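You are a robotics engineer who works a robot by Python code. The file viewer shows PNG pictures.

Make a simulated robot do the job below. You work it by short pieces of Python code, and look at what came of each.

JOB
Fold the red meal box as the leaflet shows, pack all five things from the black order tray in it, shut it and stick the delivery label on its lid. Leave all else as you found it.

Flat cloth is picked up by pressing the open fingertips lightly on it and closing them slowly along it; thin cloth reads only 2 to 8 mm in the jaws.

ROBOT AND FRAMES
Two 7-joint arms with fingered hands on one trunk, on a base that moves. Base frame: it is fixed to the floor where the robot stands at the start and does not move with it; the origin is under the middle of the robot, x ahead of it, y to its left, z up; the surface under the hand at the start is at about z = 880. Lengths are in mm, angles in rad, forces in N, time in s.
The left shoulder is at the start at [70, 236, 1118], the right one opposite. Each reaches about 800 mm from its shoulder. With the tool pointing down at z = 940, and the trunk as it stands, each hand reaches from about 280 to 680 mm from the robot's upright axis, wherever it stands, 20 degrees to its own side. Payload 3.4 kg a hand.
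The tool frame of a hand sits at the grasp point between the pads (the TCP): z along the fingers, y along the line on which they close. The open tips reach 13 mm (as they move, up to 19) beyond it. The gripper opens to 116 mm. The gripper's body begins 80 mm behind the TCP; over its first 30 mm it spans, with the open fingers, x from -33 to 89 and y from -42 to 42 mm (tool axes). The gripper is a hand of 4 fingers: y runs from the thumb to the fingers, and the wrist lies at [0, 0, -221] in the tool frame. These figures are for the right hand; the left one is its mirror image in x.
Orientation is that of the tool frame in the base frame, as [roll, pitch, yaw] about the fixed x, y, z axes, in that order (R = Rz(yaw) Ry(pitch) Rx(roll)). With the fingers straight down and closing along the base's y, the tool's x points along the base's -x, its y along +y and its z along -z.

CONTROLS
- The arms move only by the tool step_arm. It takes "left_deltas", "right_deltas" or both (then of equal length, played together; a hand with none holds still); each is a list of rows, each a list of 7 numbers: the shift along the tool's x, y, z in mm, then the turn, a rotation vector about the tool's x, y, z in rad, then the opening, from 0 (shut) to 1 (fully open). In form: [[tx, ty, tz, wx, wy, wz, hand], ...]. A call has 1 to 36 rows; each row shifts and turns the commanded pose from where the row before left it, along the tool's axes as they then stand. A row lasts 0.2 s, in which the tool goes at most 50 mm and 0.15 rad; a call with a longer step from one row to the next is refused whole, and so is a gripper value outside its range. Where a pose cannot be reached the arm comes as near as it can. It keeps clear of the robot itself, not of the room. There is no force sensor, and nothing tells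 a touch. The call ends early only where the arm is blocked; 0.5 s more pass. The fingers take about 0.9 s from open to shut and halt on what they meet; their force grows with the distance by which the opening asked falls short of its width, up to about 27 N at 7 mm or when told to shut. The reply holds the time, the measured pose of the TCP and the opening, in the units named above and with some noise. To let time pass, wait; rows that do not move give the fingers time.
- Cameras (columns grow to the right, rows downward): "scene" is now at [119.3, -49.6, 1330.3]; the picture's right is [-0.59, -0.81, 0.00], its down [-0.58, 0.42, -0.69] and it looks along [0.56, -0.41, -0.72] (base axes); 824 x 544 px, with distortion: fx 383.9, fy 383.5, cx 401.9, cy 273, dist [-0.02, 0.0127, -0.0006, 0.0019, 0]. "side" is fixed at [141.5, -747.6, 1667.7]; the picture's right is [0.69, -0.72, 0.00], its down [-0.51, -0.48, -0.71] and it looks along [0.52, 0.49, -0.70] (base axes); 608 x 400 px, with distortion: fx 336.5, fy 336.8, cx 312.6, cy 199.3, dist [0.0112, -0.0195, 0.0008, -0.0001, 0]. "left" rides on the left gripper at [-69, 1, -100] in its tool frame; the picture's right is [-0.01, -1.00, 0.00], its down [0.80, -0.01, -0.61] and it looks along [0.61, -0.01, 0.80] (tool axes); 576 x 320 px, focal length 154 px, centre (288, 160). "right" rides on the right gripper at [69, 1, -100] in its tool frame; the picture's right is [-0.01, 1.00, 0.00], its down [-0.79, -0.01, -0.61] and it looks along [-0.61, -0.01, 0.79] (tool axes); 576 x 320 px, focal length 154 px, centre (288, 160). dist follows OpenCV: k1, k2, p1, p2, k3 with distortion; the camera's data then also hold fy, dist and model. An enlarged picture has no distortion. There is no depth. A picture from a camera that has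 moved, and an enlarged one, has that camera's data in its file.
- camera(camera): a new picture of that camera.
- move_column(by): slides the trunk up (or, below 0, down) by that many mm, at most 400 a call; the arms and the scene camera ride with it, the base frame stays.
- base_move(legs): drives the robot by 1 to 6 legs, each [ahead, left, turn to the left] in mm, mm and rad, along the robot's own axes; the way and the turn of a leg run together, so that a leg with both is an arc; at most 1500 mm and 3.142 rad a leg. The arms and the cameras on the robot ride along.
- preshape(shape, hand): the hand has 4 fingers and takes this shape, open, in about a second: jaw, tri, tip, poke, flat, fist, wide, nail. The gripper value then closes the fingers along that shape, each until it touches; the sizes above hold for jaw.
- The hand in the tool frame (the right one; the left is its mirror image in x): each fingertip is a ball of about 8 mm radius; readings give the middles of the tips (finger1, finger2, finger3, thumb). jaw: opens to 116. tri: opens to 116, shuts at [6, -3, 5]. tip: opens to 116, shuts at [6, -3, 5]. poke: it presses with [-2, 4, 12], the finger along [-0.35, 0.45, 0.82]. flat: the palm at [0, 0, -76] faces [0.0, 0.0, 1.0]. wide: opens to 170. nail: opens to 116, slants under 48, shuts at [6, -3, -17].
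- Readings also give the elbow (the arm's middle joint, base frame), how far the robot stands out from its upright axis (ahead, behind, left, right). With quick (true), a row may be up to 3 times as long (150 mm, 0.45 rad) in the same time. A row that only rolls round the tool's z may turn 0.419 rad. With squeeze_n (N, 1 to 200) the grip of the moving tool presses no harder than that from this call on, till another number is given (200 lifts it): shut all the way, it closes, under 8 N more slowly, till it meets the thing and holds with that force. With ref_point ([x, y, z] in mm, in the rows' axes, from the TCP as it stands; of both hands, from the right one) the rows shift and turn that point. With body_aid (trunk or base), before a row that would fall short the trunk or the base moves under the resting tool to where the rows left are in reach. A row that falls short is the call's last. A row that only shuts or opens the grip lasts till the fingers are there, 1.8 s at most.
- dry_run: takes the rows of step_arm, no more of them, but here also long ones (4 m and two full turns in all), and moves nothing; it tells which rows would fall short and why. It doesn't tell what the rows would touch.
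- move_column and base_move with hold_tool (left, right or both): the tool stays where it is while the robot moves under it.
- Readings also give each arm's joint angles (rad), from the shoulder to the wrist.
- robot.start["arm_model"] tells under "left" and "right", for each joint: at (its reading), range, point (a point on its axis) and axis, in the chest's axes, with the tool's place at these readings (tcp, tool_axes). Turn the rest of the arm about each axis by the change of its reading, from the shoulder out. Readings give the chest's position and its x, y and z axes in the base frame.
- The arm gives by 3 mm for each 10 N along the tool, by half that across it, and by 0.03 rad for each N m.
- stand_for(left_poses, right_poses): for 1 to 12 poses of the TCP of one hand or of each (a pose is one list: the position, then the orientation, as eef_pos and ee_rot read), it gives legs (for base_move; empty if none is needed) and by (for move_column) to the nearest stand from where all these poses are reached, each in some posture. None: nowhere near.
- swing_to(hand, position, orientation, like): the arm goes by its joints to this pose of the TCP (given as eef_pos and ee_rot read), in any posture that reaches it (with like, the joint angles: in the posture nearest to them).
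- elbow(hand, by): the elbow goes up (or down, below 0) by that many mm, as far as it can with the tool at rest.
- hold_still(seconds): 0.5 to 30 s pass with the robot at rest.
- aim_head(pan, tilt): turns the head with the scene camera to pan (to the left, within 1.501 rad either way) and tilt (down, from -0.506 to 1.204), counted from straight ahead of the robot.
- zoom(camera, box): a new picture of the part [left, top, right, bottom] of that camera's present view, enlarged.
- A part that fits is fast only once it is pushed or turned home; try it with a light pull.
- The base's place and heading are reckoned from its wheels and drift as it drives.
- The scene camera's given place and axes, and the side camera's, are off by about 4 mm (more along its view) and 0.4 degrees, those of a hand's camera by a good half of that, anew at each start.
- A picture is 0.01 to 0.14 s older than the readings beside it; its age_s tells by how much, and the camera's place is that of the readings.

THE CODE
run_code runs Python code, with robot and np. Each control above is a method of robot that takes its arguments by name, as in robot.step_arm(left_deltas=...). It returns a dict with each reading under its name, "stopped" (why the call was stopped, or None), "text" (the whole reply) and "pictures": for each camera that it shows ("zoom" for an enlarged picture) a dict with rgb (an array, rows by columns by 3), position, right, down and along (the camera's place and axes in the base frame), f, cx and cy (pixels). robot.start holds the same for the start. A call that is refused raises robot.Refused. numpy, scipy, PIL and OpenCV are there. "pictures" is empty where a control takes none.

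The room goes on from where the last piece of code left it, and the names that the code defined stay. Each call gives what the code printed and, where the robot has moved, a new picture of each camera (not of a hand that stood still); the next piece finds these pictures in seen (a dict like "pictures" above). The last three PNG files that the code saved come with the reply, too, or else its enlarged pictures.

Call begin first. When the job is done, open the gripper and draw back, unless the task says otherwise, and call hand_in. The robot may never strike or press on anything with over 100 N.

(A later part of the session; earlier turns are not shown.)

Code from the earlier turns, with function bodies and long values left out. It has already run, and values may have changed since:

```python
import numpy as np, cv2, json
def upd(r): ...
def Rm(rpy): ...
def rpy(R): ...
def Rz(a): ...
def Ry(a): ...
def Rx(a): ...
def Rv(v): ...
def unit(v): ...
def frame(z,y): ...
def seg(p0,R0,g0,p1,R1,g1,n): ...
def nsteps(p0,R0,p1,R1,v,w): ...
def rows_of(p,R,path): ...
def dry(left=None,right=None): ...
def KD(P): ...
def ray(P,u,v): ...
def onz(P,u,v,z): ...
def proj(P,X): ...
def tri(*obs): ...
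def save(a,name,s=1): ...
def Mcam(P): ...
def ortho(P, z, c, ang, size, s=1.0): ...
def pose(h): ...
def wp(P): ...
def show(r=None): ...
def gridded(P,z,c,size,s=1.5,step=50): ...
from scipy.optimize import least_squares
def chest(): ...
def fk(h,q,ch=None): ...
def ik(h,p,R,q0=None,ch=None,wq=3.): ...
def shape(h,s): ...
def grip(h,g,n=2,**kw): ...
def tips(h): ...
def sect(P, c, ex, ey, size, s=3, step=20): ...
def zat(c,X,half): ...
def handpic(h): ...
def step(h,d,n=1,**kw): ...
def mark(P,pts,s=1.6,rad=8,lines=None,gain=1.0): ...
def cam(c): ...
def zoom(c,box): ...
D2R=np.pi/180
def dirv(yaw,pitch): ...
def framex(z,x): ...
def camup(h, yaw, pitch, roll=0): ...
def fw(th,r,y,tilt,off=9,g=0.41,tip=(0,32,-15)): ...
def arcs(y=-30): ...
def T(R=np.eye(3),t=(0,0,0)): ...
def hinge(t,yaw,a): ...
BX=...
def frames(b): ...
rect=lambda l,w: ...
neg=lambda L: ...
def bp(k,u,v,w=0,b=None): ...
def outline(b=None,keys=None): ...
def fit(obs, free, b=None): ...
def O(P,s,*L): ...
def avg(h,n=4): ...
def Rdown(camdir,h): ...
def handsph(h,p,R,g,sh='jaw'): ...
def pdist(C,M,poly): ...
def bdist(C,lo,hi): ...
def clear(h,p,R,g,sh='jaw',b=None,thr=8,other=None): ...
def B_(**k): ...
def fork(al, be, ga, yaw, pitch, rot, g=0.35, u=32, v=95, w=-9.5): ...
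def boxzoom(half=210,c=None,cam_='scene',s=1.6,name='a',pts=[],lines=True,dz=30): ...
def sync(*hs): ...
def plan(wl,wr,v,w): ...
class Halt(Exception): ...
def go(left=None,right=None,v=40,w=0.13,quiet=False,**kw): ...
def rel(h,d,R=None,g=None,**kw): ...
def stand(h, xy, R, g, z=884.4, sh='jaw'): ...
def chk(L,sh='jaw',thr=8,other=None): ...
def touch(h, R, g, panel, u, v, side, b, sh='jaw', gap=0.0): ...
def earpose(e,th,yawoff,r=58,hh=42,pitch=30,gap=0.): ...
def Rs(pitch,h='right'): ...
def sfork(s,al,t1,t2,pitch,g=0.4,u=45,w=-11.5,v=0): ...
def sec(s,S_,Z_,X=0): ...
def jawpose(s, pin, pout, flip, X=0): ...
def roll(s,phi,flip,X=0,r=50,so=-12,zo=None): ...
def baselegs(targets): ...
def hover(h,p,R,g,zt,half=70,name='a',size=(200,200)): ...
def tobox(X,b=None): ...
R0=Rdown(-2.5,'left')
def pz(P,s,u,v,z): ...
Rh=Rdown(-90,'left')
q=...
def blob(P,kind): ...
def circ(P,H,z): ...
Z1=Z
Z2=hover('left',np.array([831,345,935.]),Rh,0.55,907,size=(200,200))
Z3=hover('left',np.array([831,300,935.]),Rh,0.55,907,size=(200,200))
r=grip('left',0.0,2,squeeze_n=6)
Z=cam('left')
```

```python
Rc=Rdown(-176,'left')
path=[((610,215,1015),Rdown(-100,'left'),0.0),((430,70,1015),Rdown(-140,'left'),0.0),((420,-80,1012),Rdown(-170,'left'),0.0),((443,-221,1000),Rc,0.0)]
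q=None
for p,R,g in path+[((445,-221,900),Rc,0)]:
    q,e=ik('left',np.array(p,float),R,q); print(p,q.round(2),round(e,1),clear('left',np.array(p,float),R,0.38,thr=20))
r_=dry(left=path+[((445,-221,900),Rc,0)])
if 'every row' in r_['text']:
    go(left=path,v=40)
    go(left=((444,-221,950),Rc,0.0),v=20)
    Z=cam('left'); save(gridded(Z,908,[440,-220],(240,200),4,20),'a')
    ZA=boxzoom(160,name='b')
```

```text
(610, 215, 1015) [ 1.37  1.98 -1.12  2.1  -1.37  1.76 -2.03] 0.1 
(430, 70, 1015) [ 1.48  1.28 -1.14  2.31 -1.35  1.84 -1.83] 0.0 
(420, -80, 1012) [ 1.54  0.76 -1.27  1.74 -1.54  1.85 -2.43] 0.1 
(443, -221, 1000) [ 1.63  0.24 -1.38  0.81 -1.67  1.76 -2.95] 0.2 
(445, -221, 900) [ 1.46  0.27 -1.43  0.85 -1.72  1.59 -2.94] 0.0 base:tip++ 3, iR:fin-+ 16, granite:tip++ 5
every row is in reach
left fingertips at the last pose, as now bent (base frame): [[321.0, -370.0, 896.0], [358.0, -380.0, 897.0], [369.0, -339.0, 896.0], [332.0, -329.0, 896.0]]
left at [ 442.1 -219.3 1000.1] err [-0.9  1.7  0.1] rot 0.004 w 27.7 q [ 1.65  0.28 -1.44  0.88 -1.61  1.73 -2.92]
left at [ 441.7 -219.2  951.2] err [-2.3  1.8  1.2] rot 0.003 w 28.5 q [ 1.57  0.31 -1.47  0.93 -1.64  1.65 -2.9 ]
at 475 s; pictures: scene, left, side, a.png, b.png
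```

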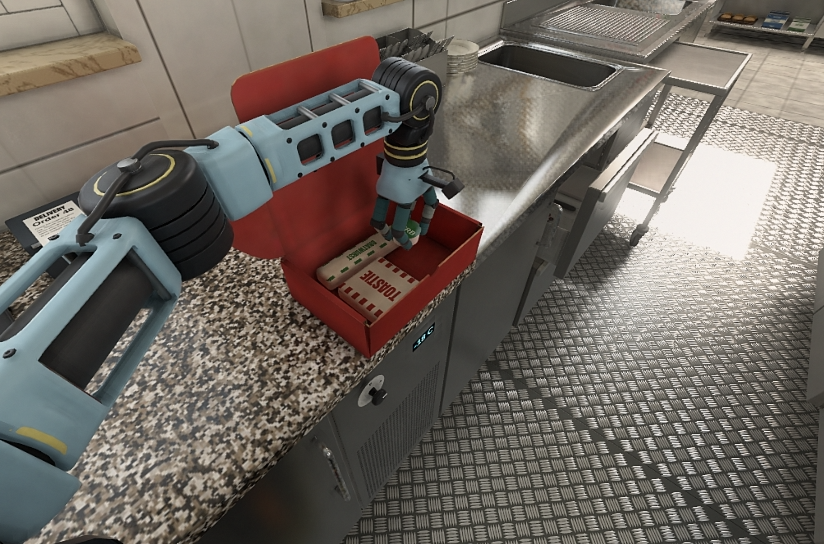

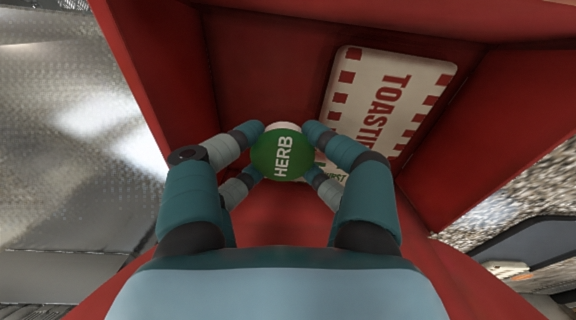

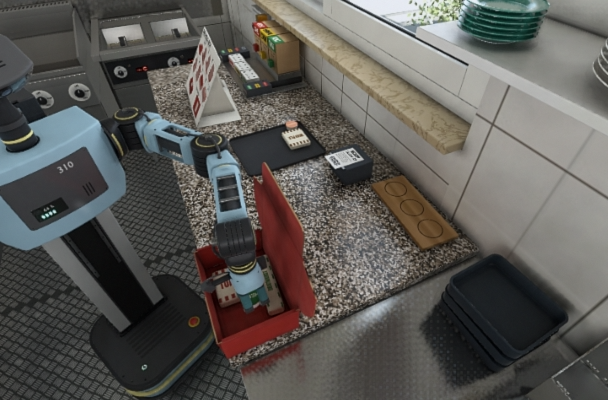

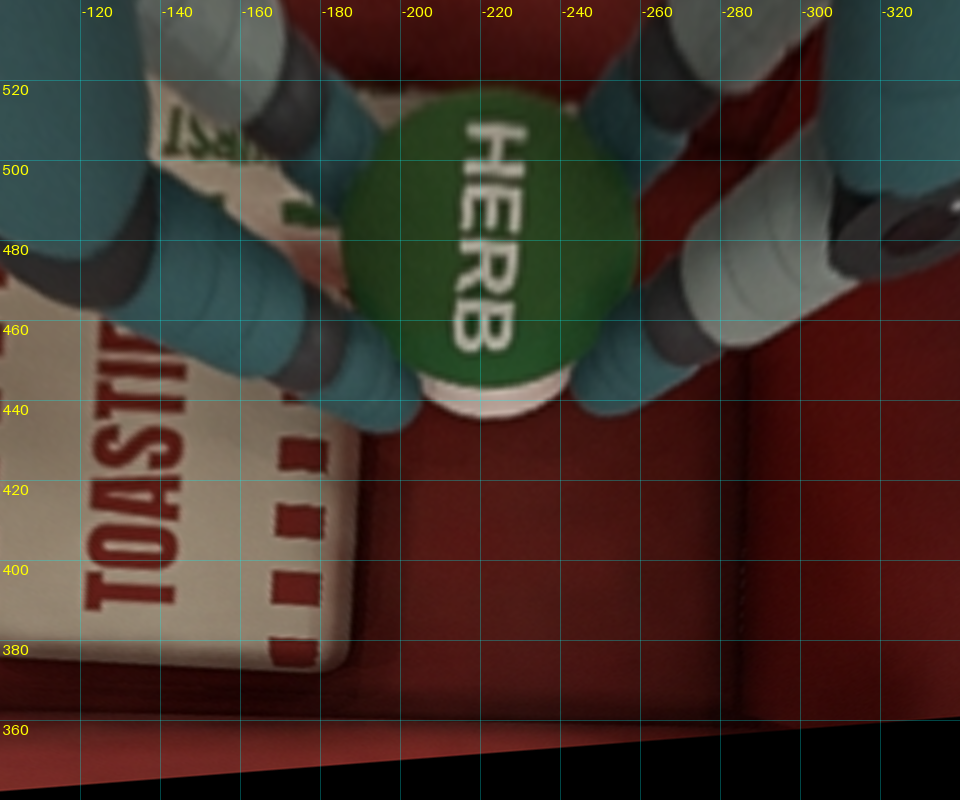

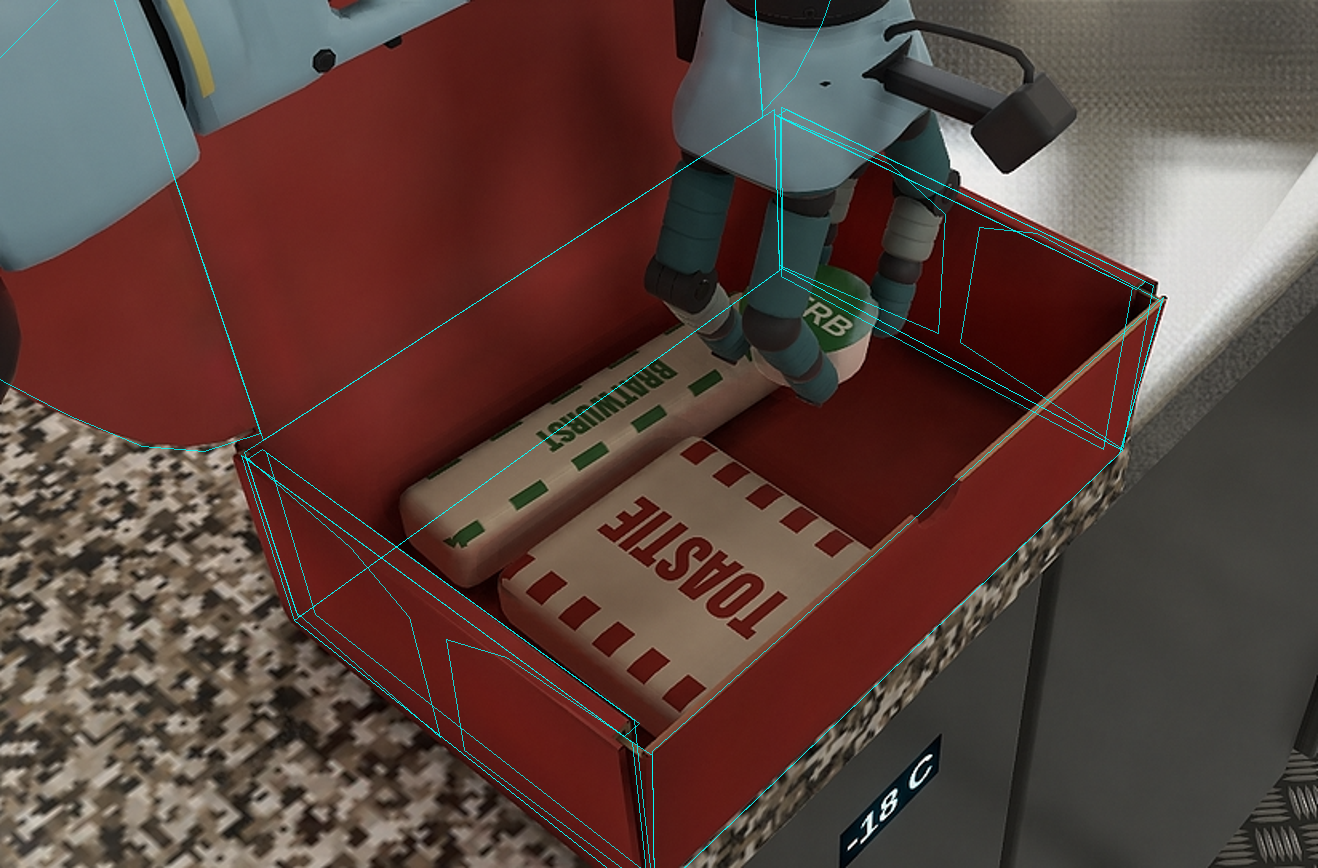

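```python
go(left=((442,-228,925),Rc,0.0),v=15)
go(left=((442.5,-228,908),Rc,0.0),v=8)
Z=cam('left'); save(Z,'c',2)
go(left=((442.5,-228,899.5),Rc,0.0),v=5)
r=grip('left',0.42,3); print(r['left_width'])
go(left=((442.5,-228,930),Rc,0.42),v=10)
go(left=((425,-205,1012),Rc,0.6),v=25)
Z=cam('left'); save(gridded(Z,906,[BX['x'],BX['y']],(320,240),3,20),'a')
print(circ(Z,blob(Z,'green'),903))
ZA=boxzoom(160,name='b')
```

```text
left at [ 440.4 -225.2  926.4] err [-1.6  2.8  1.4] rot 0.004 w 27.9 q [ 1.53  0.27 -1.48  0.87 -1.66  1.6  -2.92]
left at [ 440.3 -226.7  907.5] err [-2.2  1.3 -0.5] rot 0.004 w 28.3 q [ 1.5   0.27 -1.49  0.86 -1.66  1.57 -2.92]
left at [ 441.4 -226.6  899.9] err [-1.1  1.4  0.4] rot 0.004 w 28.0 q [ 1.49  0.27 -1.5   0.86 -1.67  1.56 -2.93]
49.0
left at [ 440.6 -225.7  930.1] err [-1.9  2.3  0.1] rot 0.003 w 48.4 q [ 1.54  0.27 -1.48  0.86 -1.65  1.61 -2.92]
left at [ 425.2 -202.9 1013. ] err [0.2 2.1 1. ] rot 0.003 w 68.2 q [ 1.66  0.35 -1.43  1.05 -1.59  1.76 -2.81]
[ 430.9 -218.7    6.9]
at 483 s; pictures: scene, left, side, c.png, a.png, b.png
```

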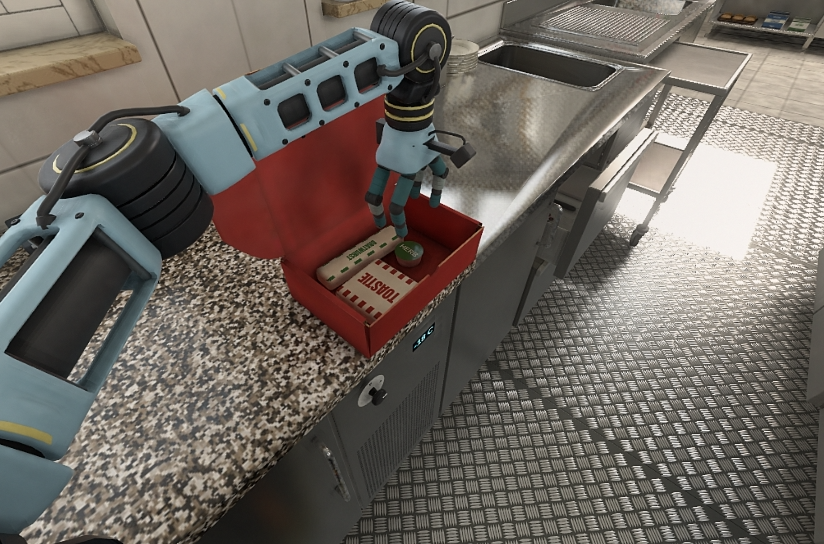

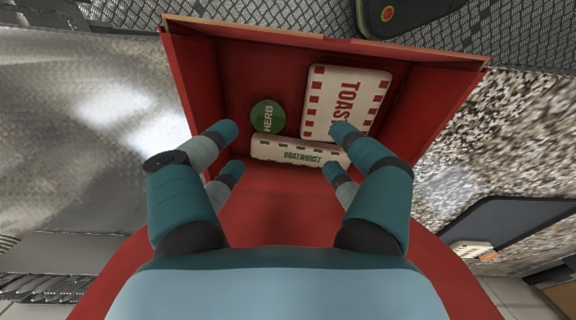

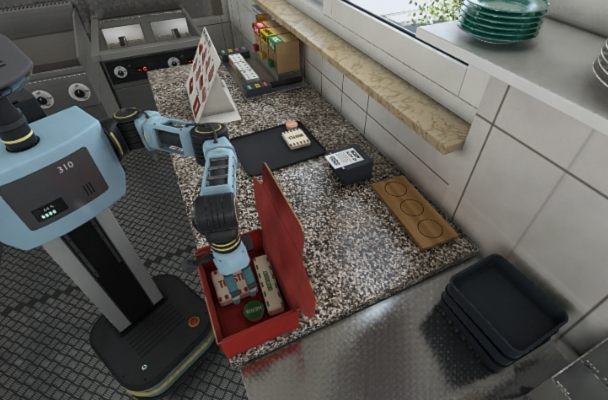

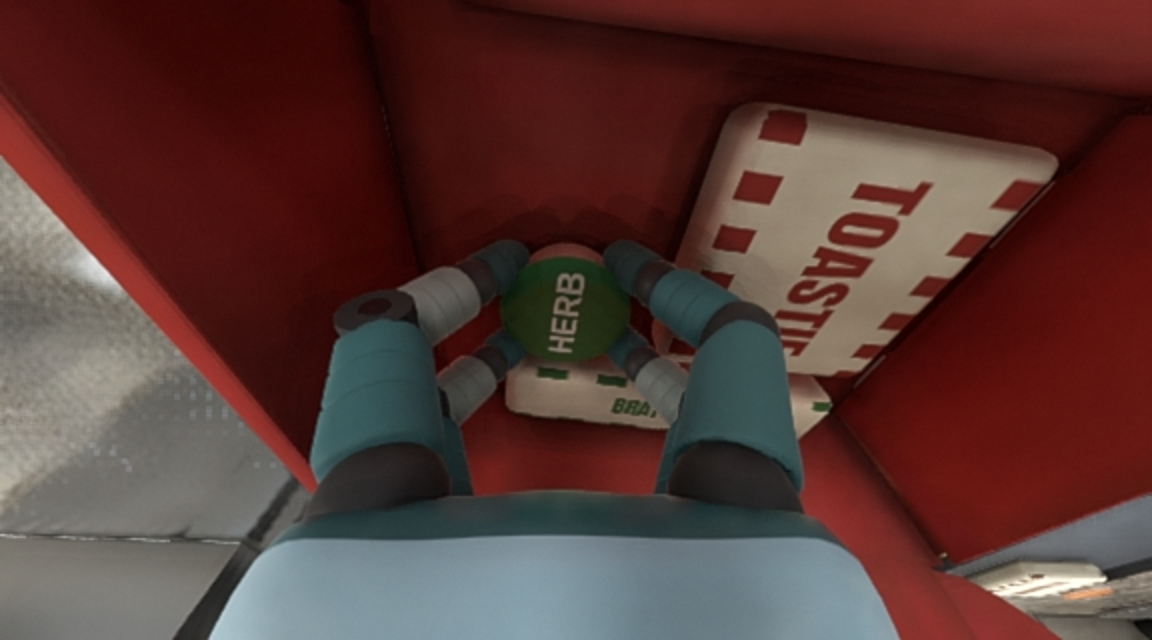

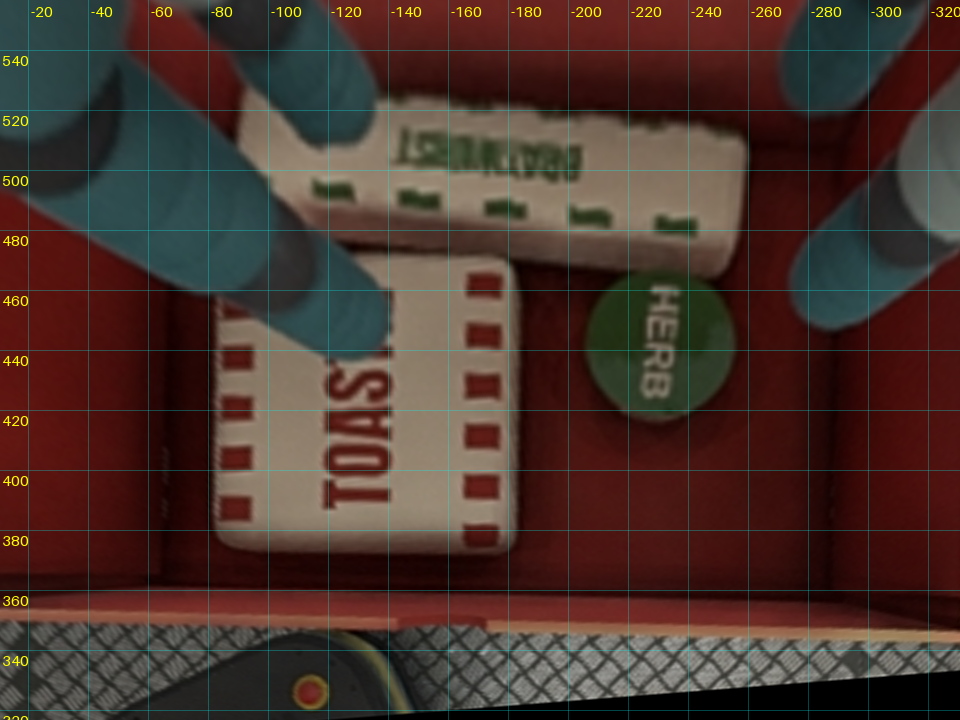

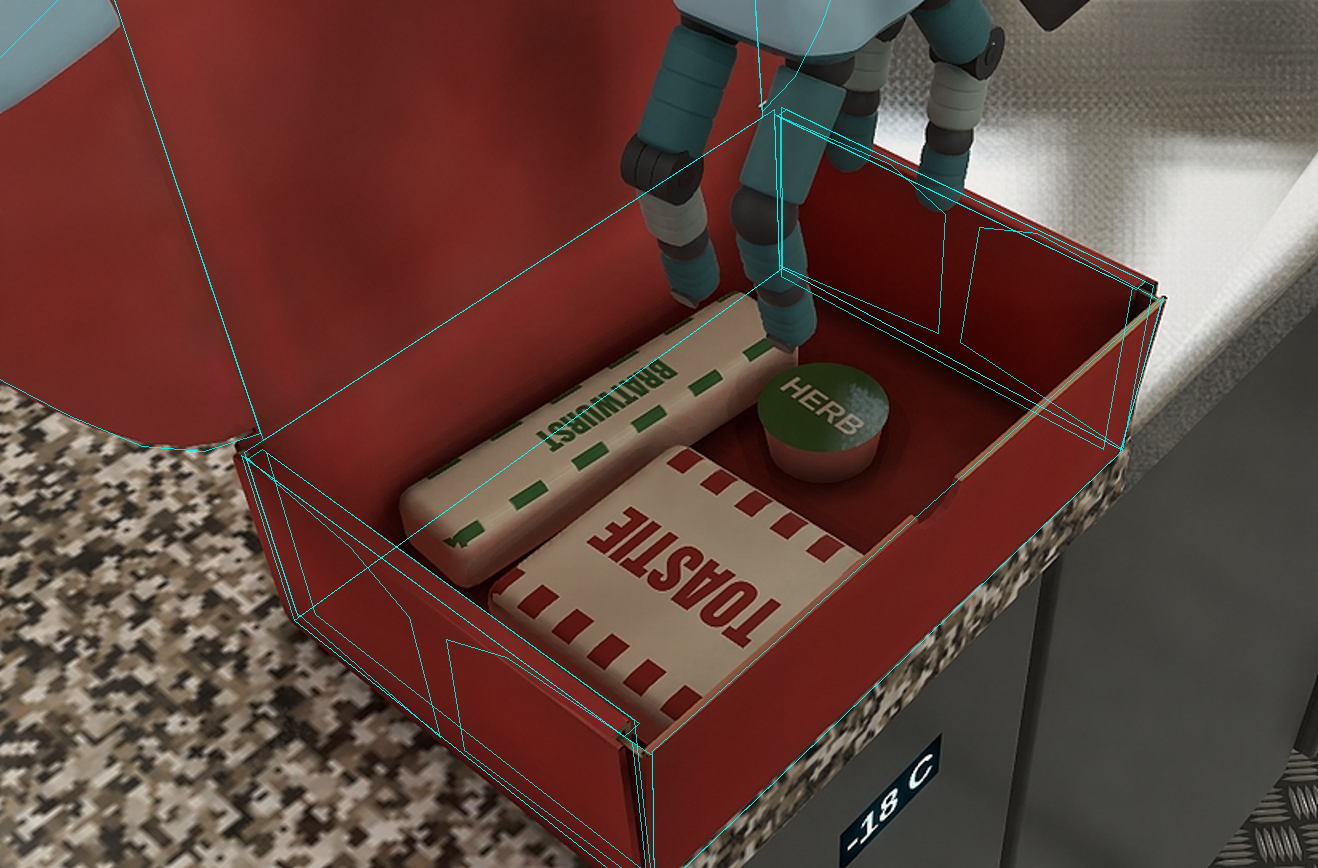

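```python
Rw=Rdown(-92,'left')
path=[((420,-80,1015),Rdown(-170,'left'),0.7),((430,70,1015),Rdown(-140,'left'),0.8),((610,215,1015),Rdown(-90,'left'),0.9),((800,400,1000),Rw,1.0),((832,440,960),Rw,1.0)]
q=None
for p,R,g in path+[((833,409,901),Rw,1)]:
    q,e=ik('left',np.array(p,float),R,q); print(p,q.round(2),round(e,1))
r_=dry(left=path)
```

```text
(420, -80, 1015) [ 1.63  0.78 -1.39  1.75 -1.49  1.79 -2.43] 0.1
(430, 70, 1015) [ 1.66  1.31 -1.34  2.32 -1.34  1.78 -1.85] 0.1
(610, 215, 1015) [ 1.66  1.95 -1.35  2.11 -1.44  1.84 -1.84] 0.0
(800, 400, 1000) [ 1.55  1.91 -1.32  1.17 -1.66  1.78 -2.81] 0.1
(832, 440, 960) [ 1.44  1.84 -1.39  0.9  -1.58  1.63 -2.98] 5.0
(833, 409, 901) [ 1.41  1.79 -1.6   0.91 -1.43  1.45 -2.94] 0.0
left hand would fall short: row 5 (row 5: joint 7 at its end (1 is at the shoulder); short by 3.0 mm and 0.0 rad; another posture of the arm reaches the last pose; with body_aid the robot looks for a place from which the rows are in reach)
left fingertips at the last pose, as now bent (base frame): [[962.0, 108.0, 956.0], [977.0, 143.0, 957.0], [898.0, 174.0, 956.0], [884.0, 138.0, 956.0]]
at 483 s; pictures: scene, side
```

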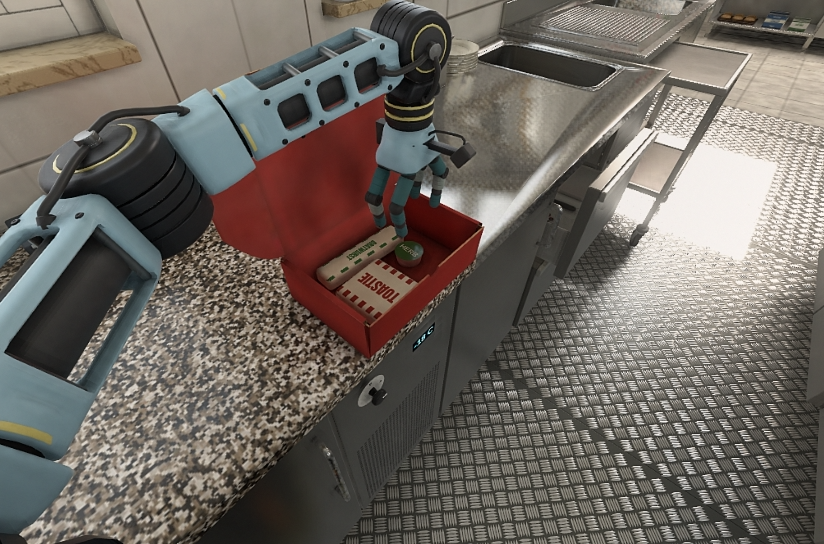

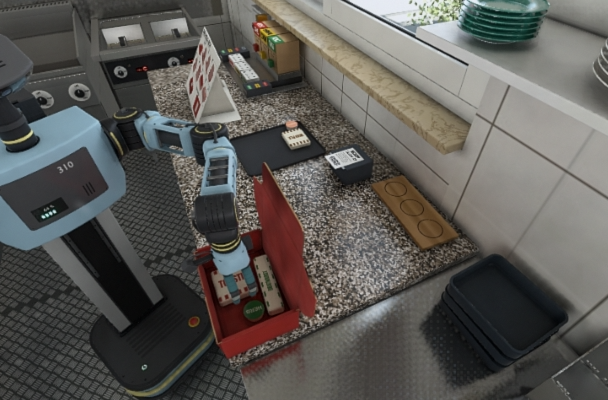

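```python
Rw=Rdown(88,'left')
path=[((420,-80,1015),Rdown(-170,'left'),0.7),((430,70,1015),Rdown(-120,'left'),0.8),((610,215,1015),Rdown(-20,'left'),0.9),((800,400,1000),Rw,1.0),((833,445,960),Rw,1.0)]
r_=dry(left=path)
if 'every row' in r_['text']:
    go(left=path,v=45,w=0.14)
    Z=cam('left'); save(gridded(Z,904,[840,450],(240,180),4.5,20),'a')
    print(circ(Z,blob(Z,'orange'),904))
    upd(robot.aim_head(pan=1.35,tilt=0.6))
    Zs=zat('scene',[845,470,895],70); save(Zs,'b',1.5)
```

```text
every row is in reach
left fingertips at the last pose, as now bent (base frame): [[900.0, 178.0, 956.0], [885.0, 143.0, 957.0], [964.0, 112.0, 956.0], [978.0, 147.0, 956.0]]
left at [832.9 445.4 959.8] err [-0.1  0.4 -0.2] rot 0.010 w 113.8 q [ 1.28  1.83 -1.3   0.83 -1.51  1.62  0.09]
[853.9 497.3  24.8]
at 495 s; pictures: scene, left, side, a.png, b.png
```

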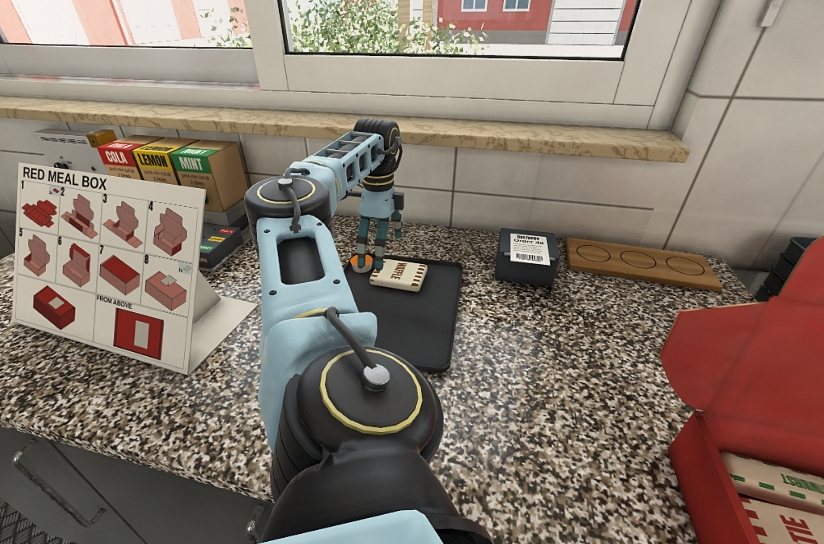

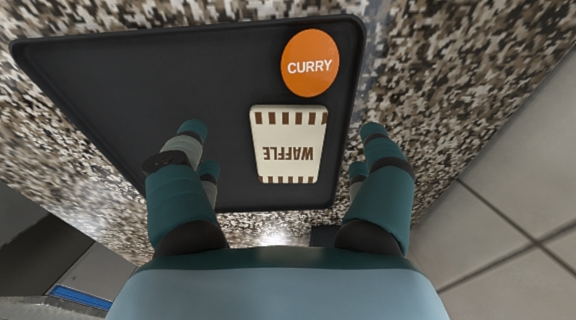

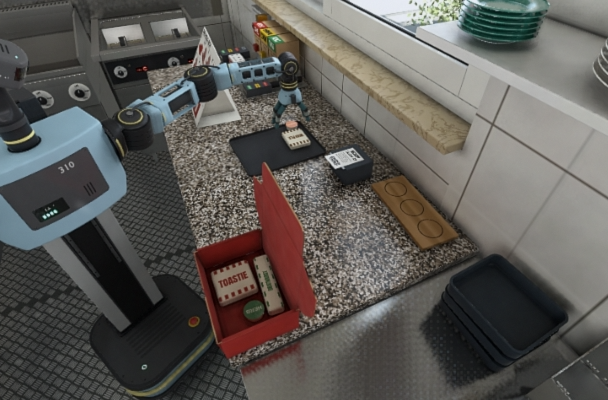

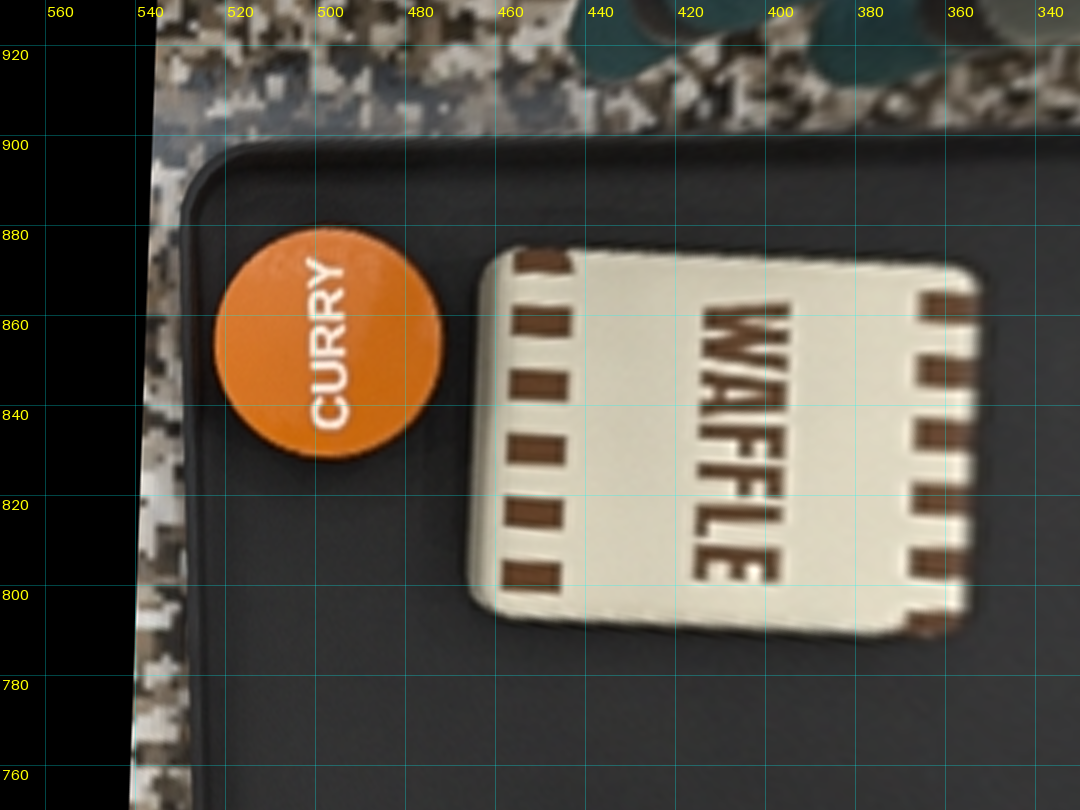

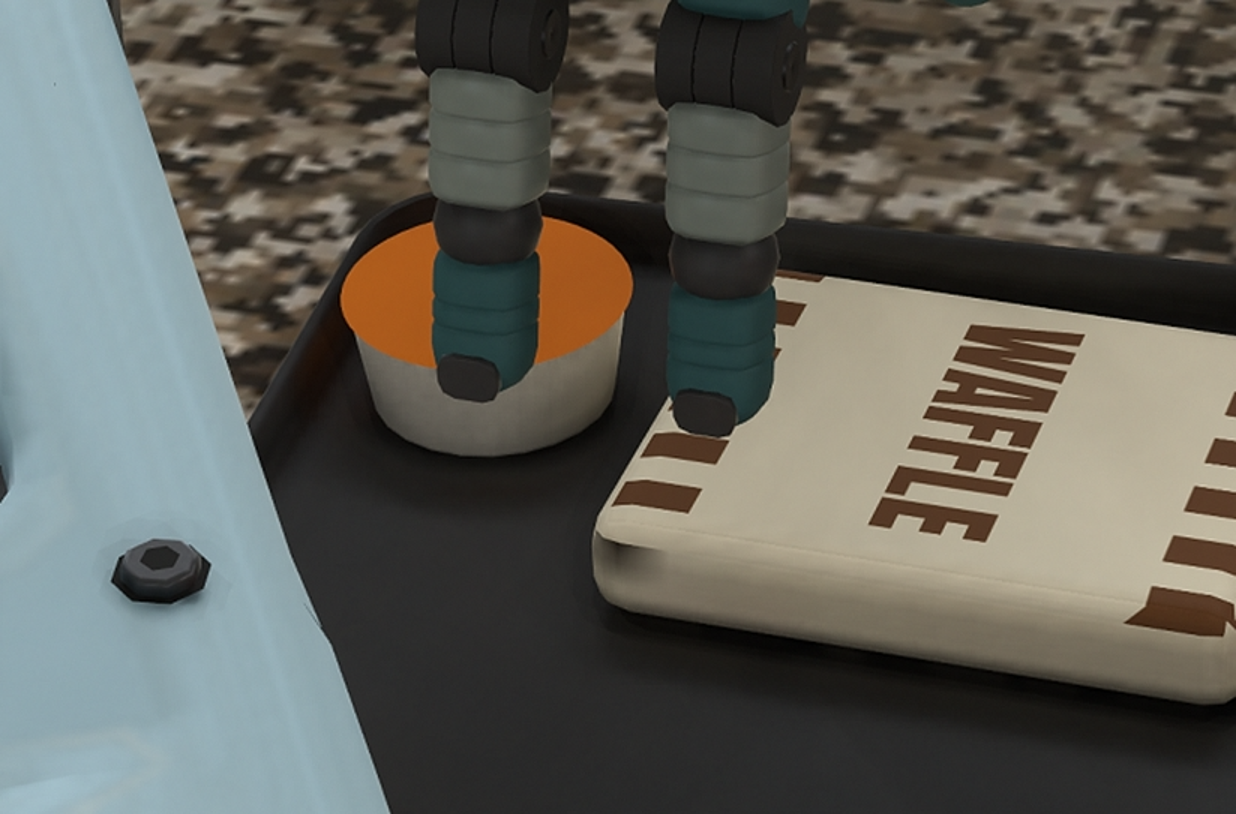

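```python
for ln in (0,3,5,7):
    Rk=Ry(-ln*D2R)@Rdown(90,'left')
    print(ln,Rk[:,2].round(2),[ (ik('left',np.array([856,497,z]),Rk)[0][3].round(2),round(ik('left',np.array([856,497,z]),Rk)[1],1)) for z in (903,940)])
Rk=Ry(-5*D2R)@Rdown(90,'left')
r_=dry(left=[((850,490,950),Rk,0.42),((856,497,930),Rk,0.42),((856,497,903),Rk,0.42)])
```

```text
0 [ 0.  0. -1.] [(np.float64(0.21), np.float64(4.9)), (np.float64(0.23), np.float64(4.7))]
3 [ 0.05  0.   -1.  ] [(np.float64(0.46), np.float64(0.2)), (np.float64(0.47), np.float64(0.1))]
5 [ 0.09  0.   -1.  ] [(np.float64(0.61), np.float64(0.1)), (np.float64(0.62), np.float64(0.0))]
7 [ 0.12  0.   -0.99] [(np.float64(0.72), np.float64(0.0)), (np.float64(0.72), np.float64(0.0))]
every row is in reach
left fingertips at the last pose, as now bent (base frame): [[916.0, 226.0, 894.0], [904.0, 190.0, 894.0], [1027.0, 146.0, 906.0], [1040.0, 181.0, 906.0]]
at 495 s; pictures: scene, side
```

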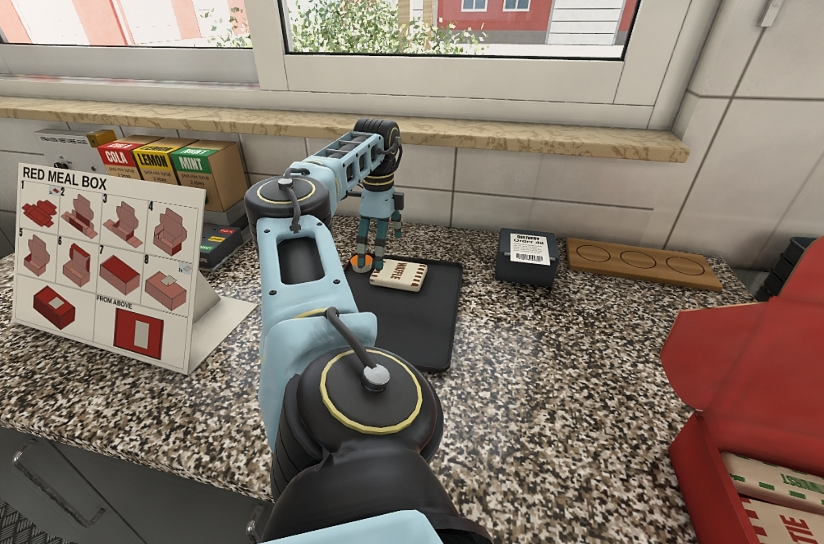

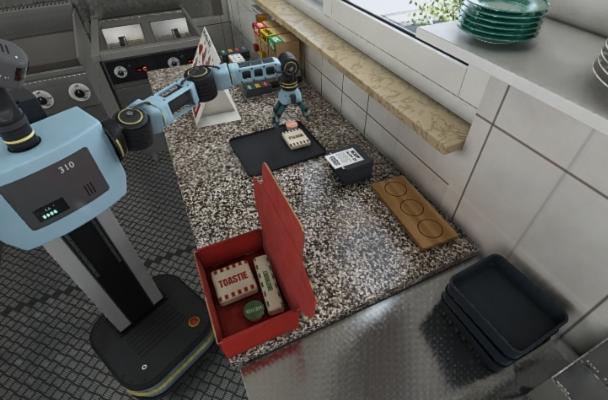

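```python
Rk=Ry(-4*D2R)@Rdown(90,'left')
go(left=((850,490,950),Rk,0.42),v=20)
Z=hover('left',np.array([856,496.5,925.]),Rk,0.42,904,size=(160,160))
print(circ(Z,blob(Z,'orange'),904)); print(tips('left').round(1))
save(Z,'c',2)
Zs=zat('scene',[855,490,905],55); save(Zs,'b',1.5)
```

```text
left at [849.  490.3 951. ] err [-1.   0.3  1. ] rot 0.005 w 51.9 q [ 1.28  1.81 -1.35  0.66 -1.48  1.52 -0.03]
left at [855.  496.9 926.4] err [-1.   0.4  1.4] rot 0.005 w 48.8 q [ 1.3   1.74 -1.46  0.53 -1.4   1.46 -0.1 ]
[848.7 482.2  11.5]
[[823.8 515.8 918.6]
 [823.1 478.3 919.1]
 [887.2 477.8 924.6]
 [888.3 515.  924.5]]
at 497 s; pictures: scene, left, side, a.png, c.png, b.png
```

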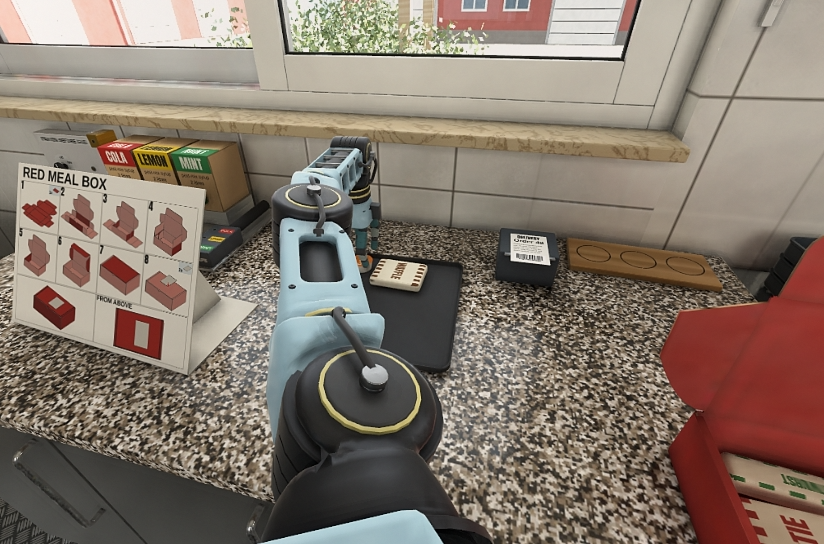

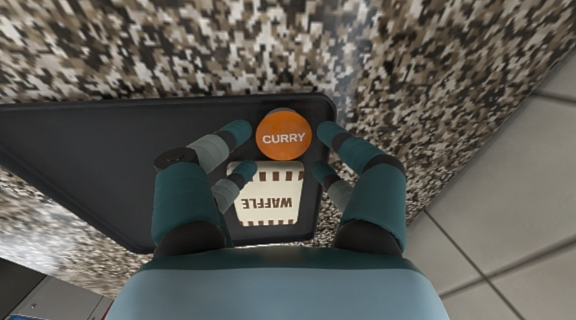

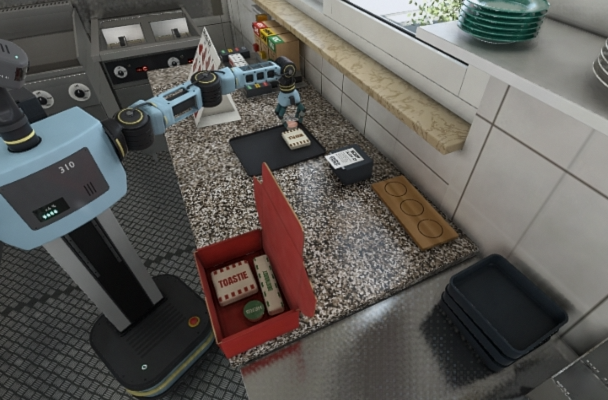

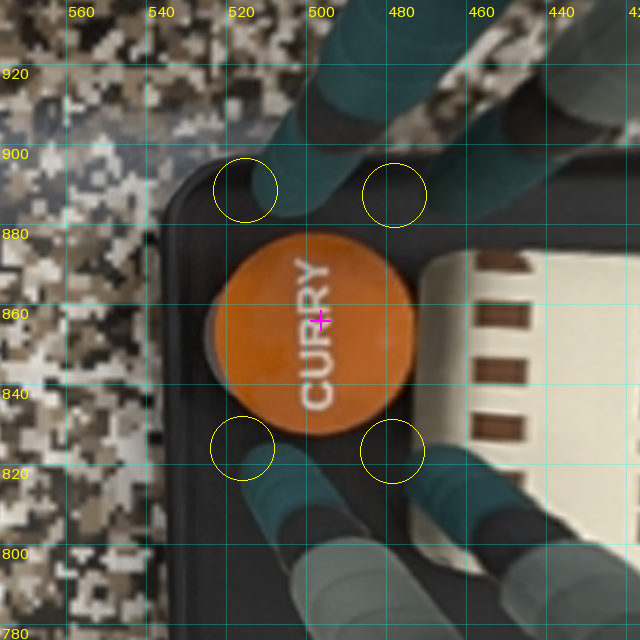

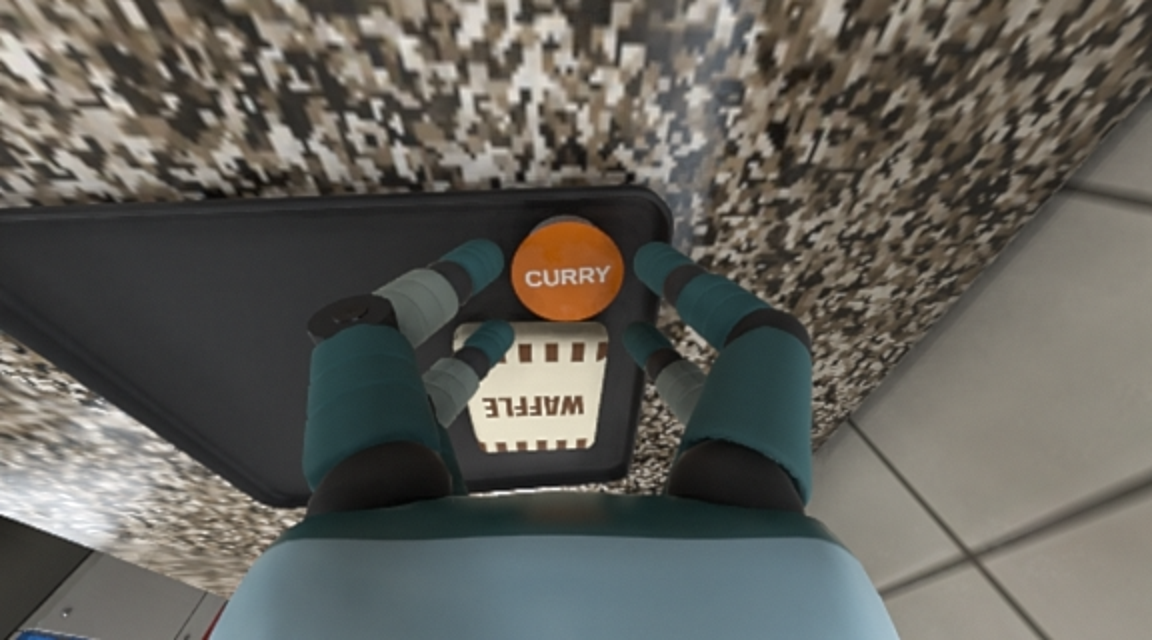

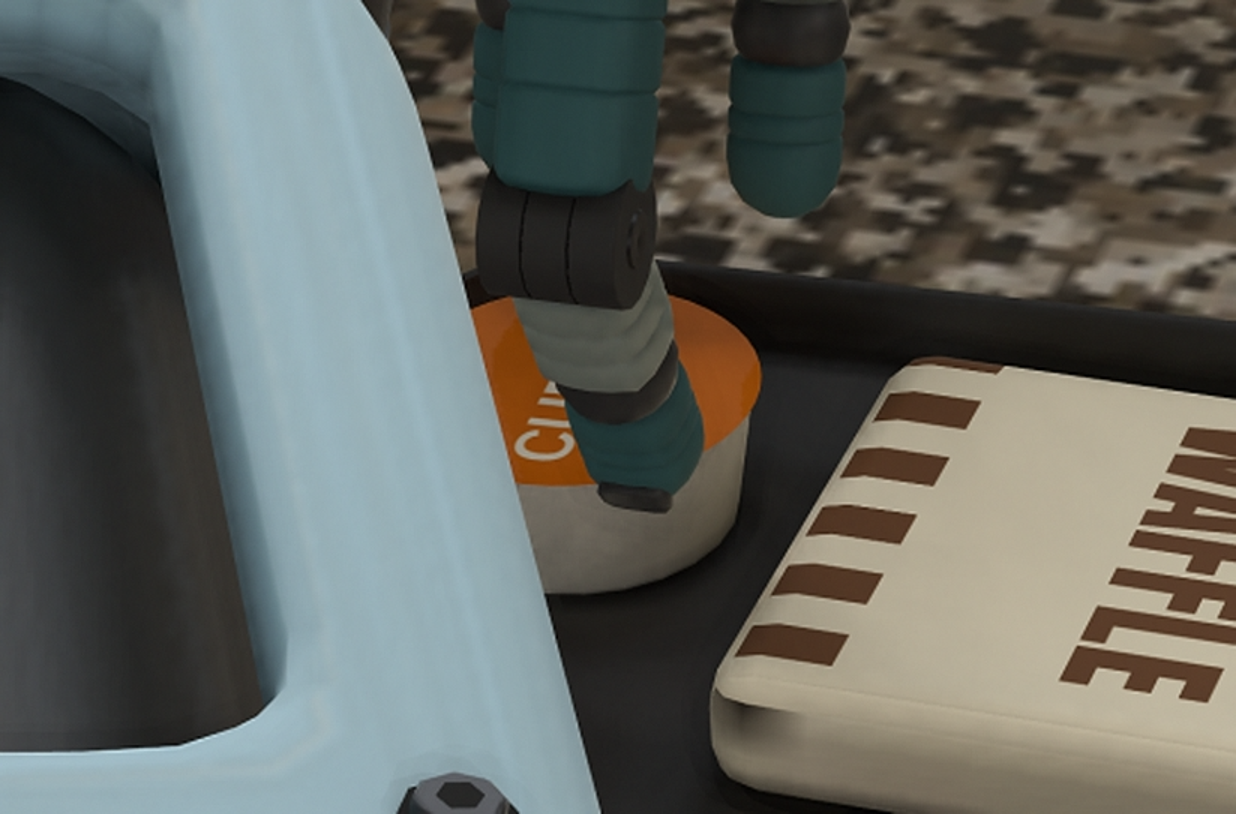

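```python
go(left=((855.5,497,901.5),Rk,0.42),v=6)
Z=cam('left'); save(Z,'b',2)
r=grip('left',0.0,2,squeeze_n=6); print(r['left_width']); print(tips('left').round(1))
go(left=((854,497,925),Rk,0.0),v=8)
go(left=((820,480,1000),Rk,0.0),v=25)
Z=cam('left'); save(Z,'a',2)
Zs=zat('scene',pose('left')[0],55); save(Zs,'c',1.5)
```

```text
left at [856.4 497.8 902.3] err [0.9 0.8 0.8] rot 0.005 w 48.8 q [ 1.31  1.73 -1.62  0.51 -1.27  1.39 -0.11]
30.1
[[833.9 516.5 895.9]
 [835.1 478.9 895.2]
 [878.3 478.  899.6]
 [879.9 515.8 899.7]]
left at [853.2 498.4 926. ] err [-0.8  1.4  1. ] rot 0.005 w 30.1 q [ 1.28  1.76 -1.47  0.55 -1.38  1.45 -0.09]
left at [ 819.4  479.3 1000.8] err [-0.6 -0.7  0.8] rot 0.006 w 30.2 q [ 1.19  2.   -1.21  0.96 -1.46  1.6   0.12]
at 502 s; pictures: scene, left, side, b.png, a.png, c.png
```

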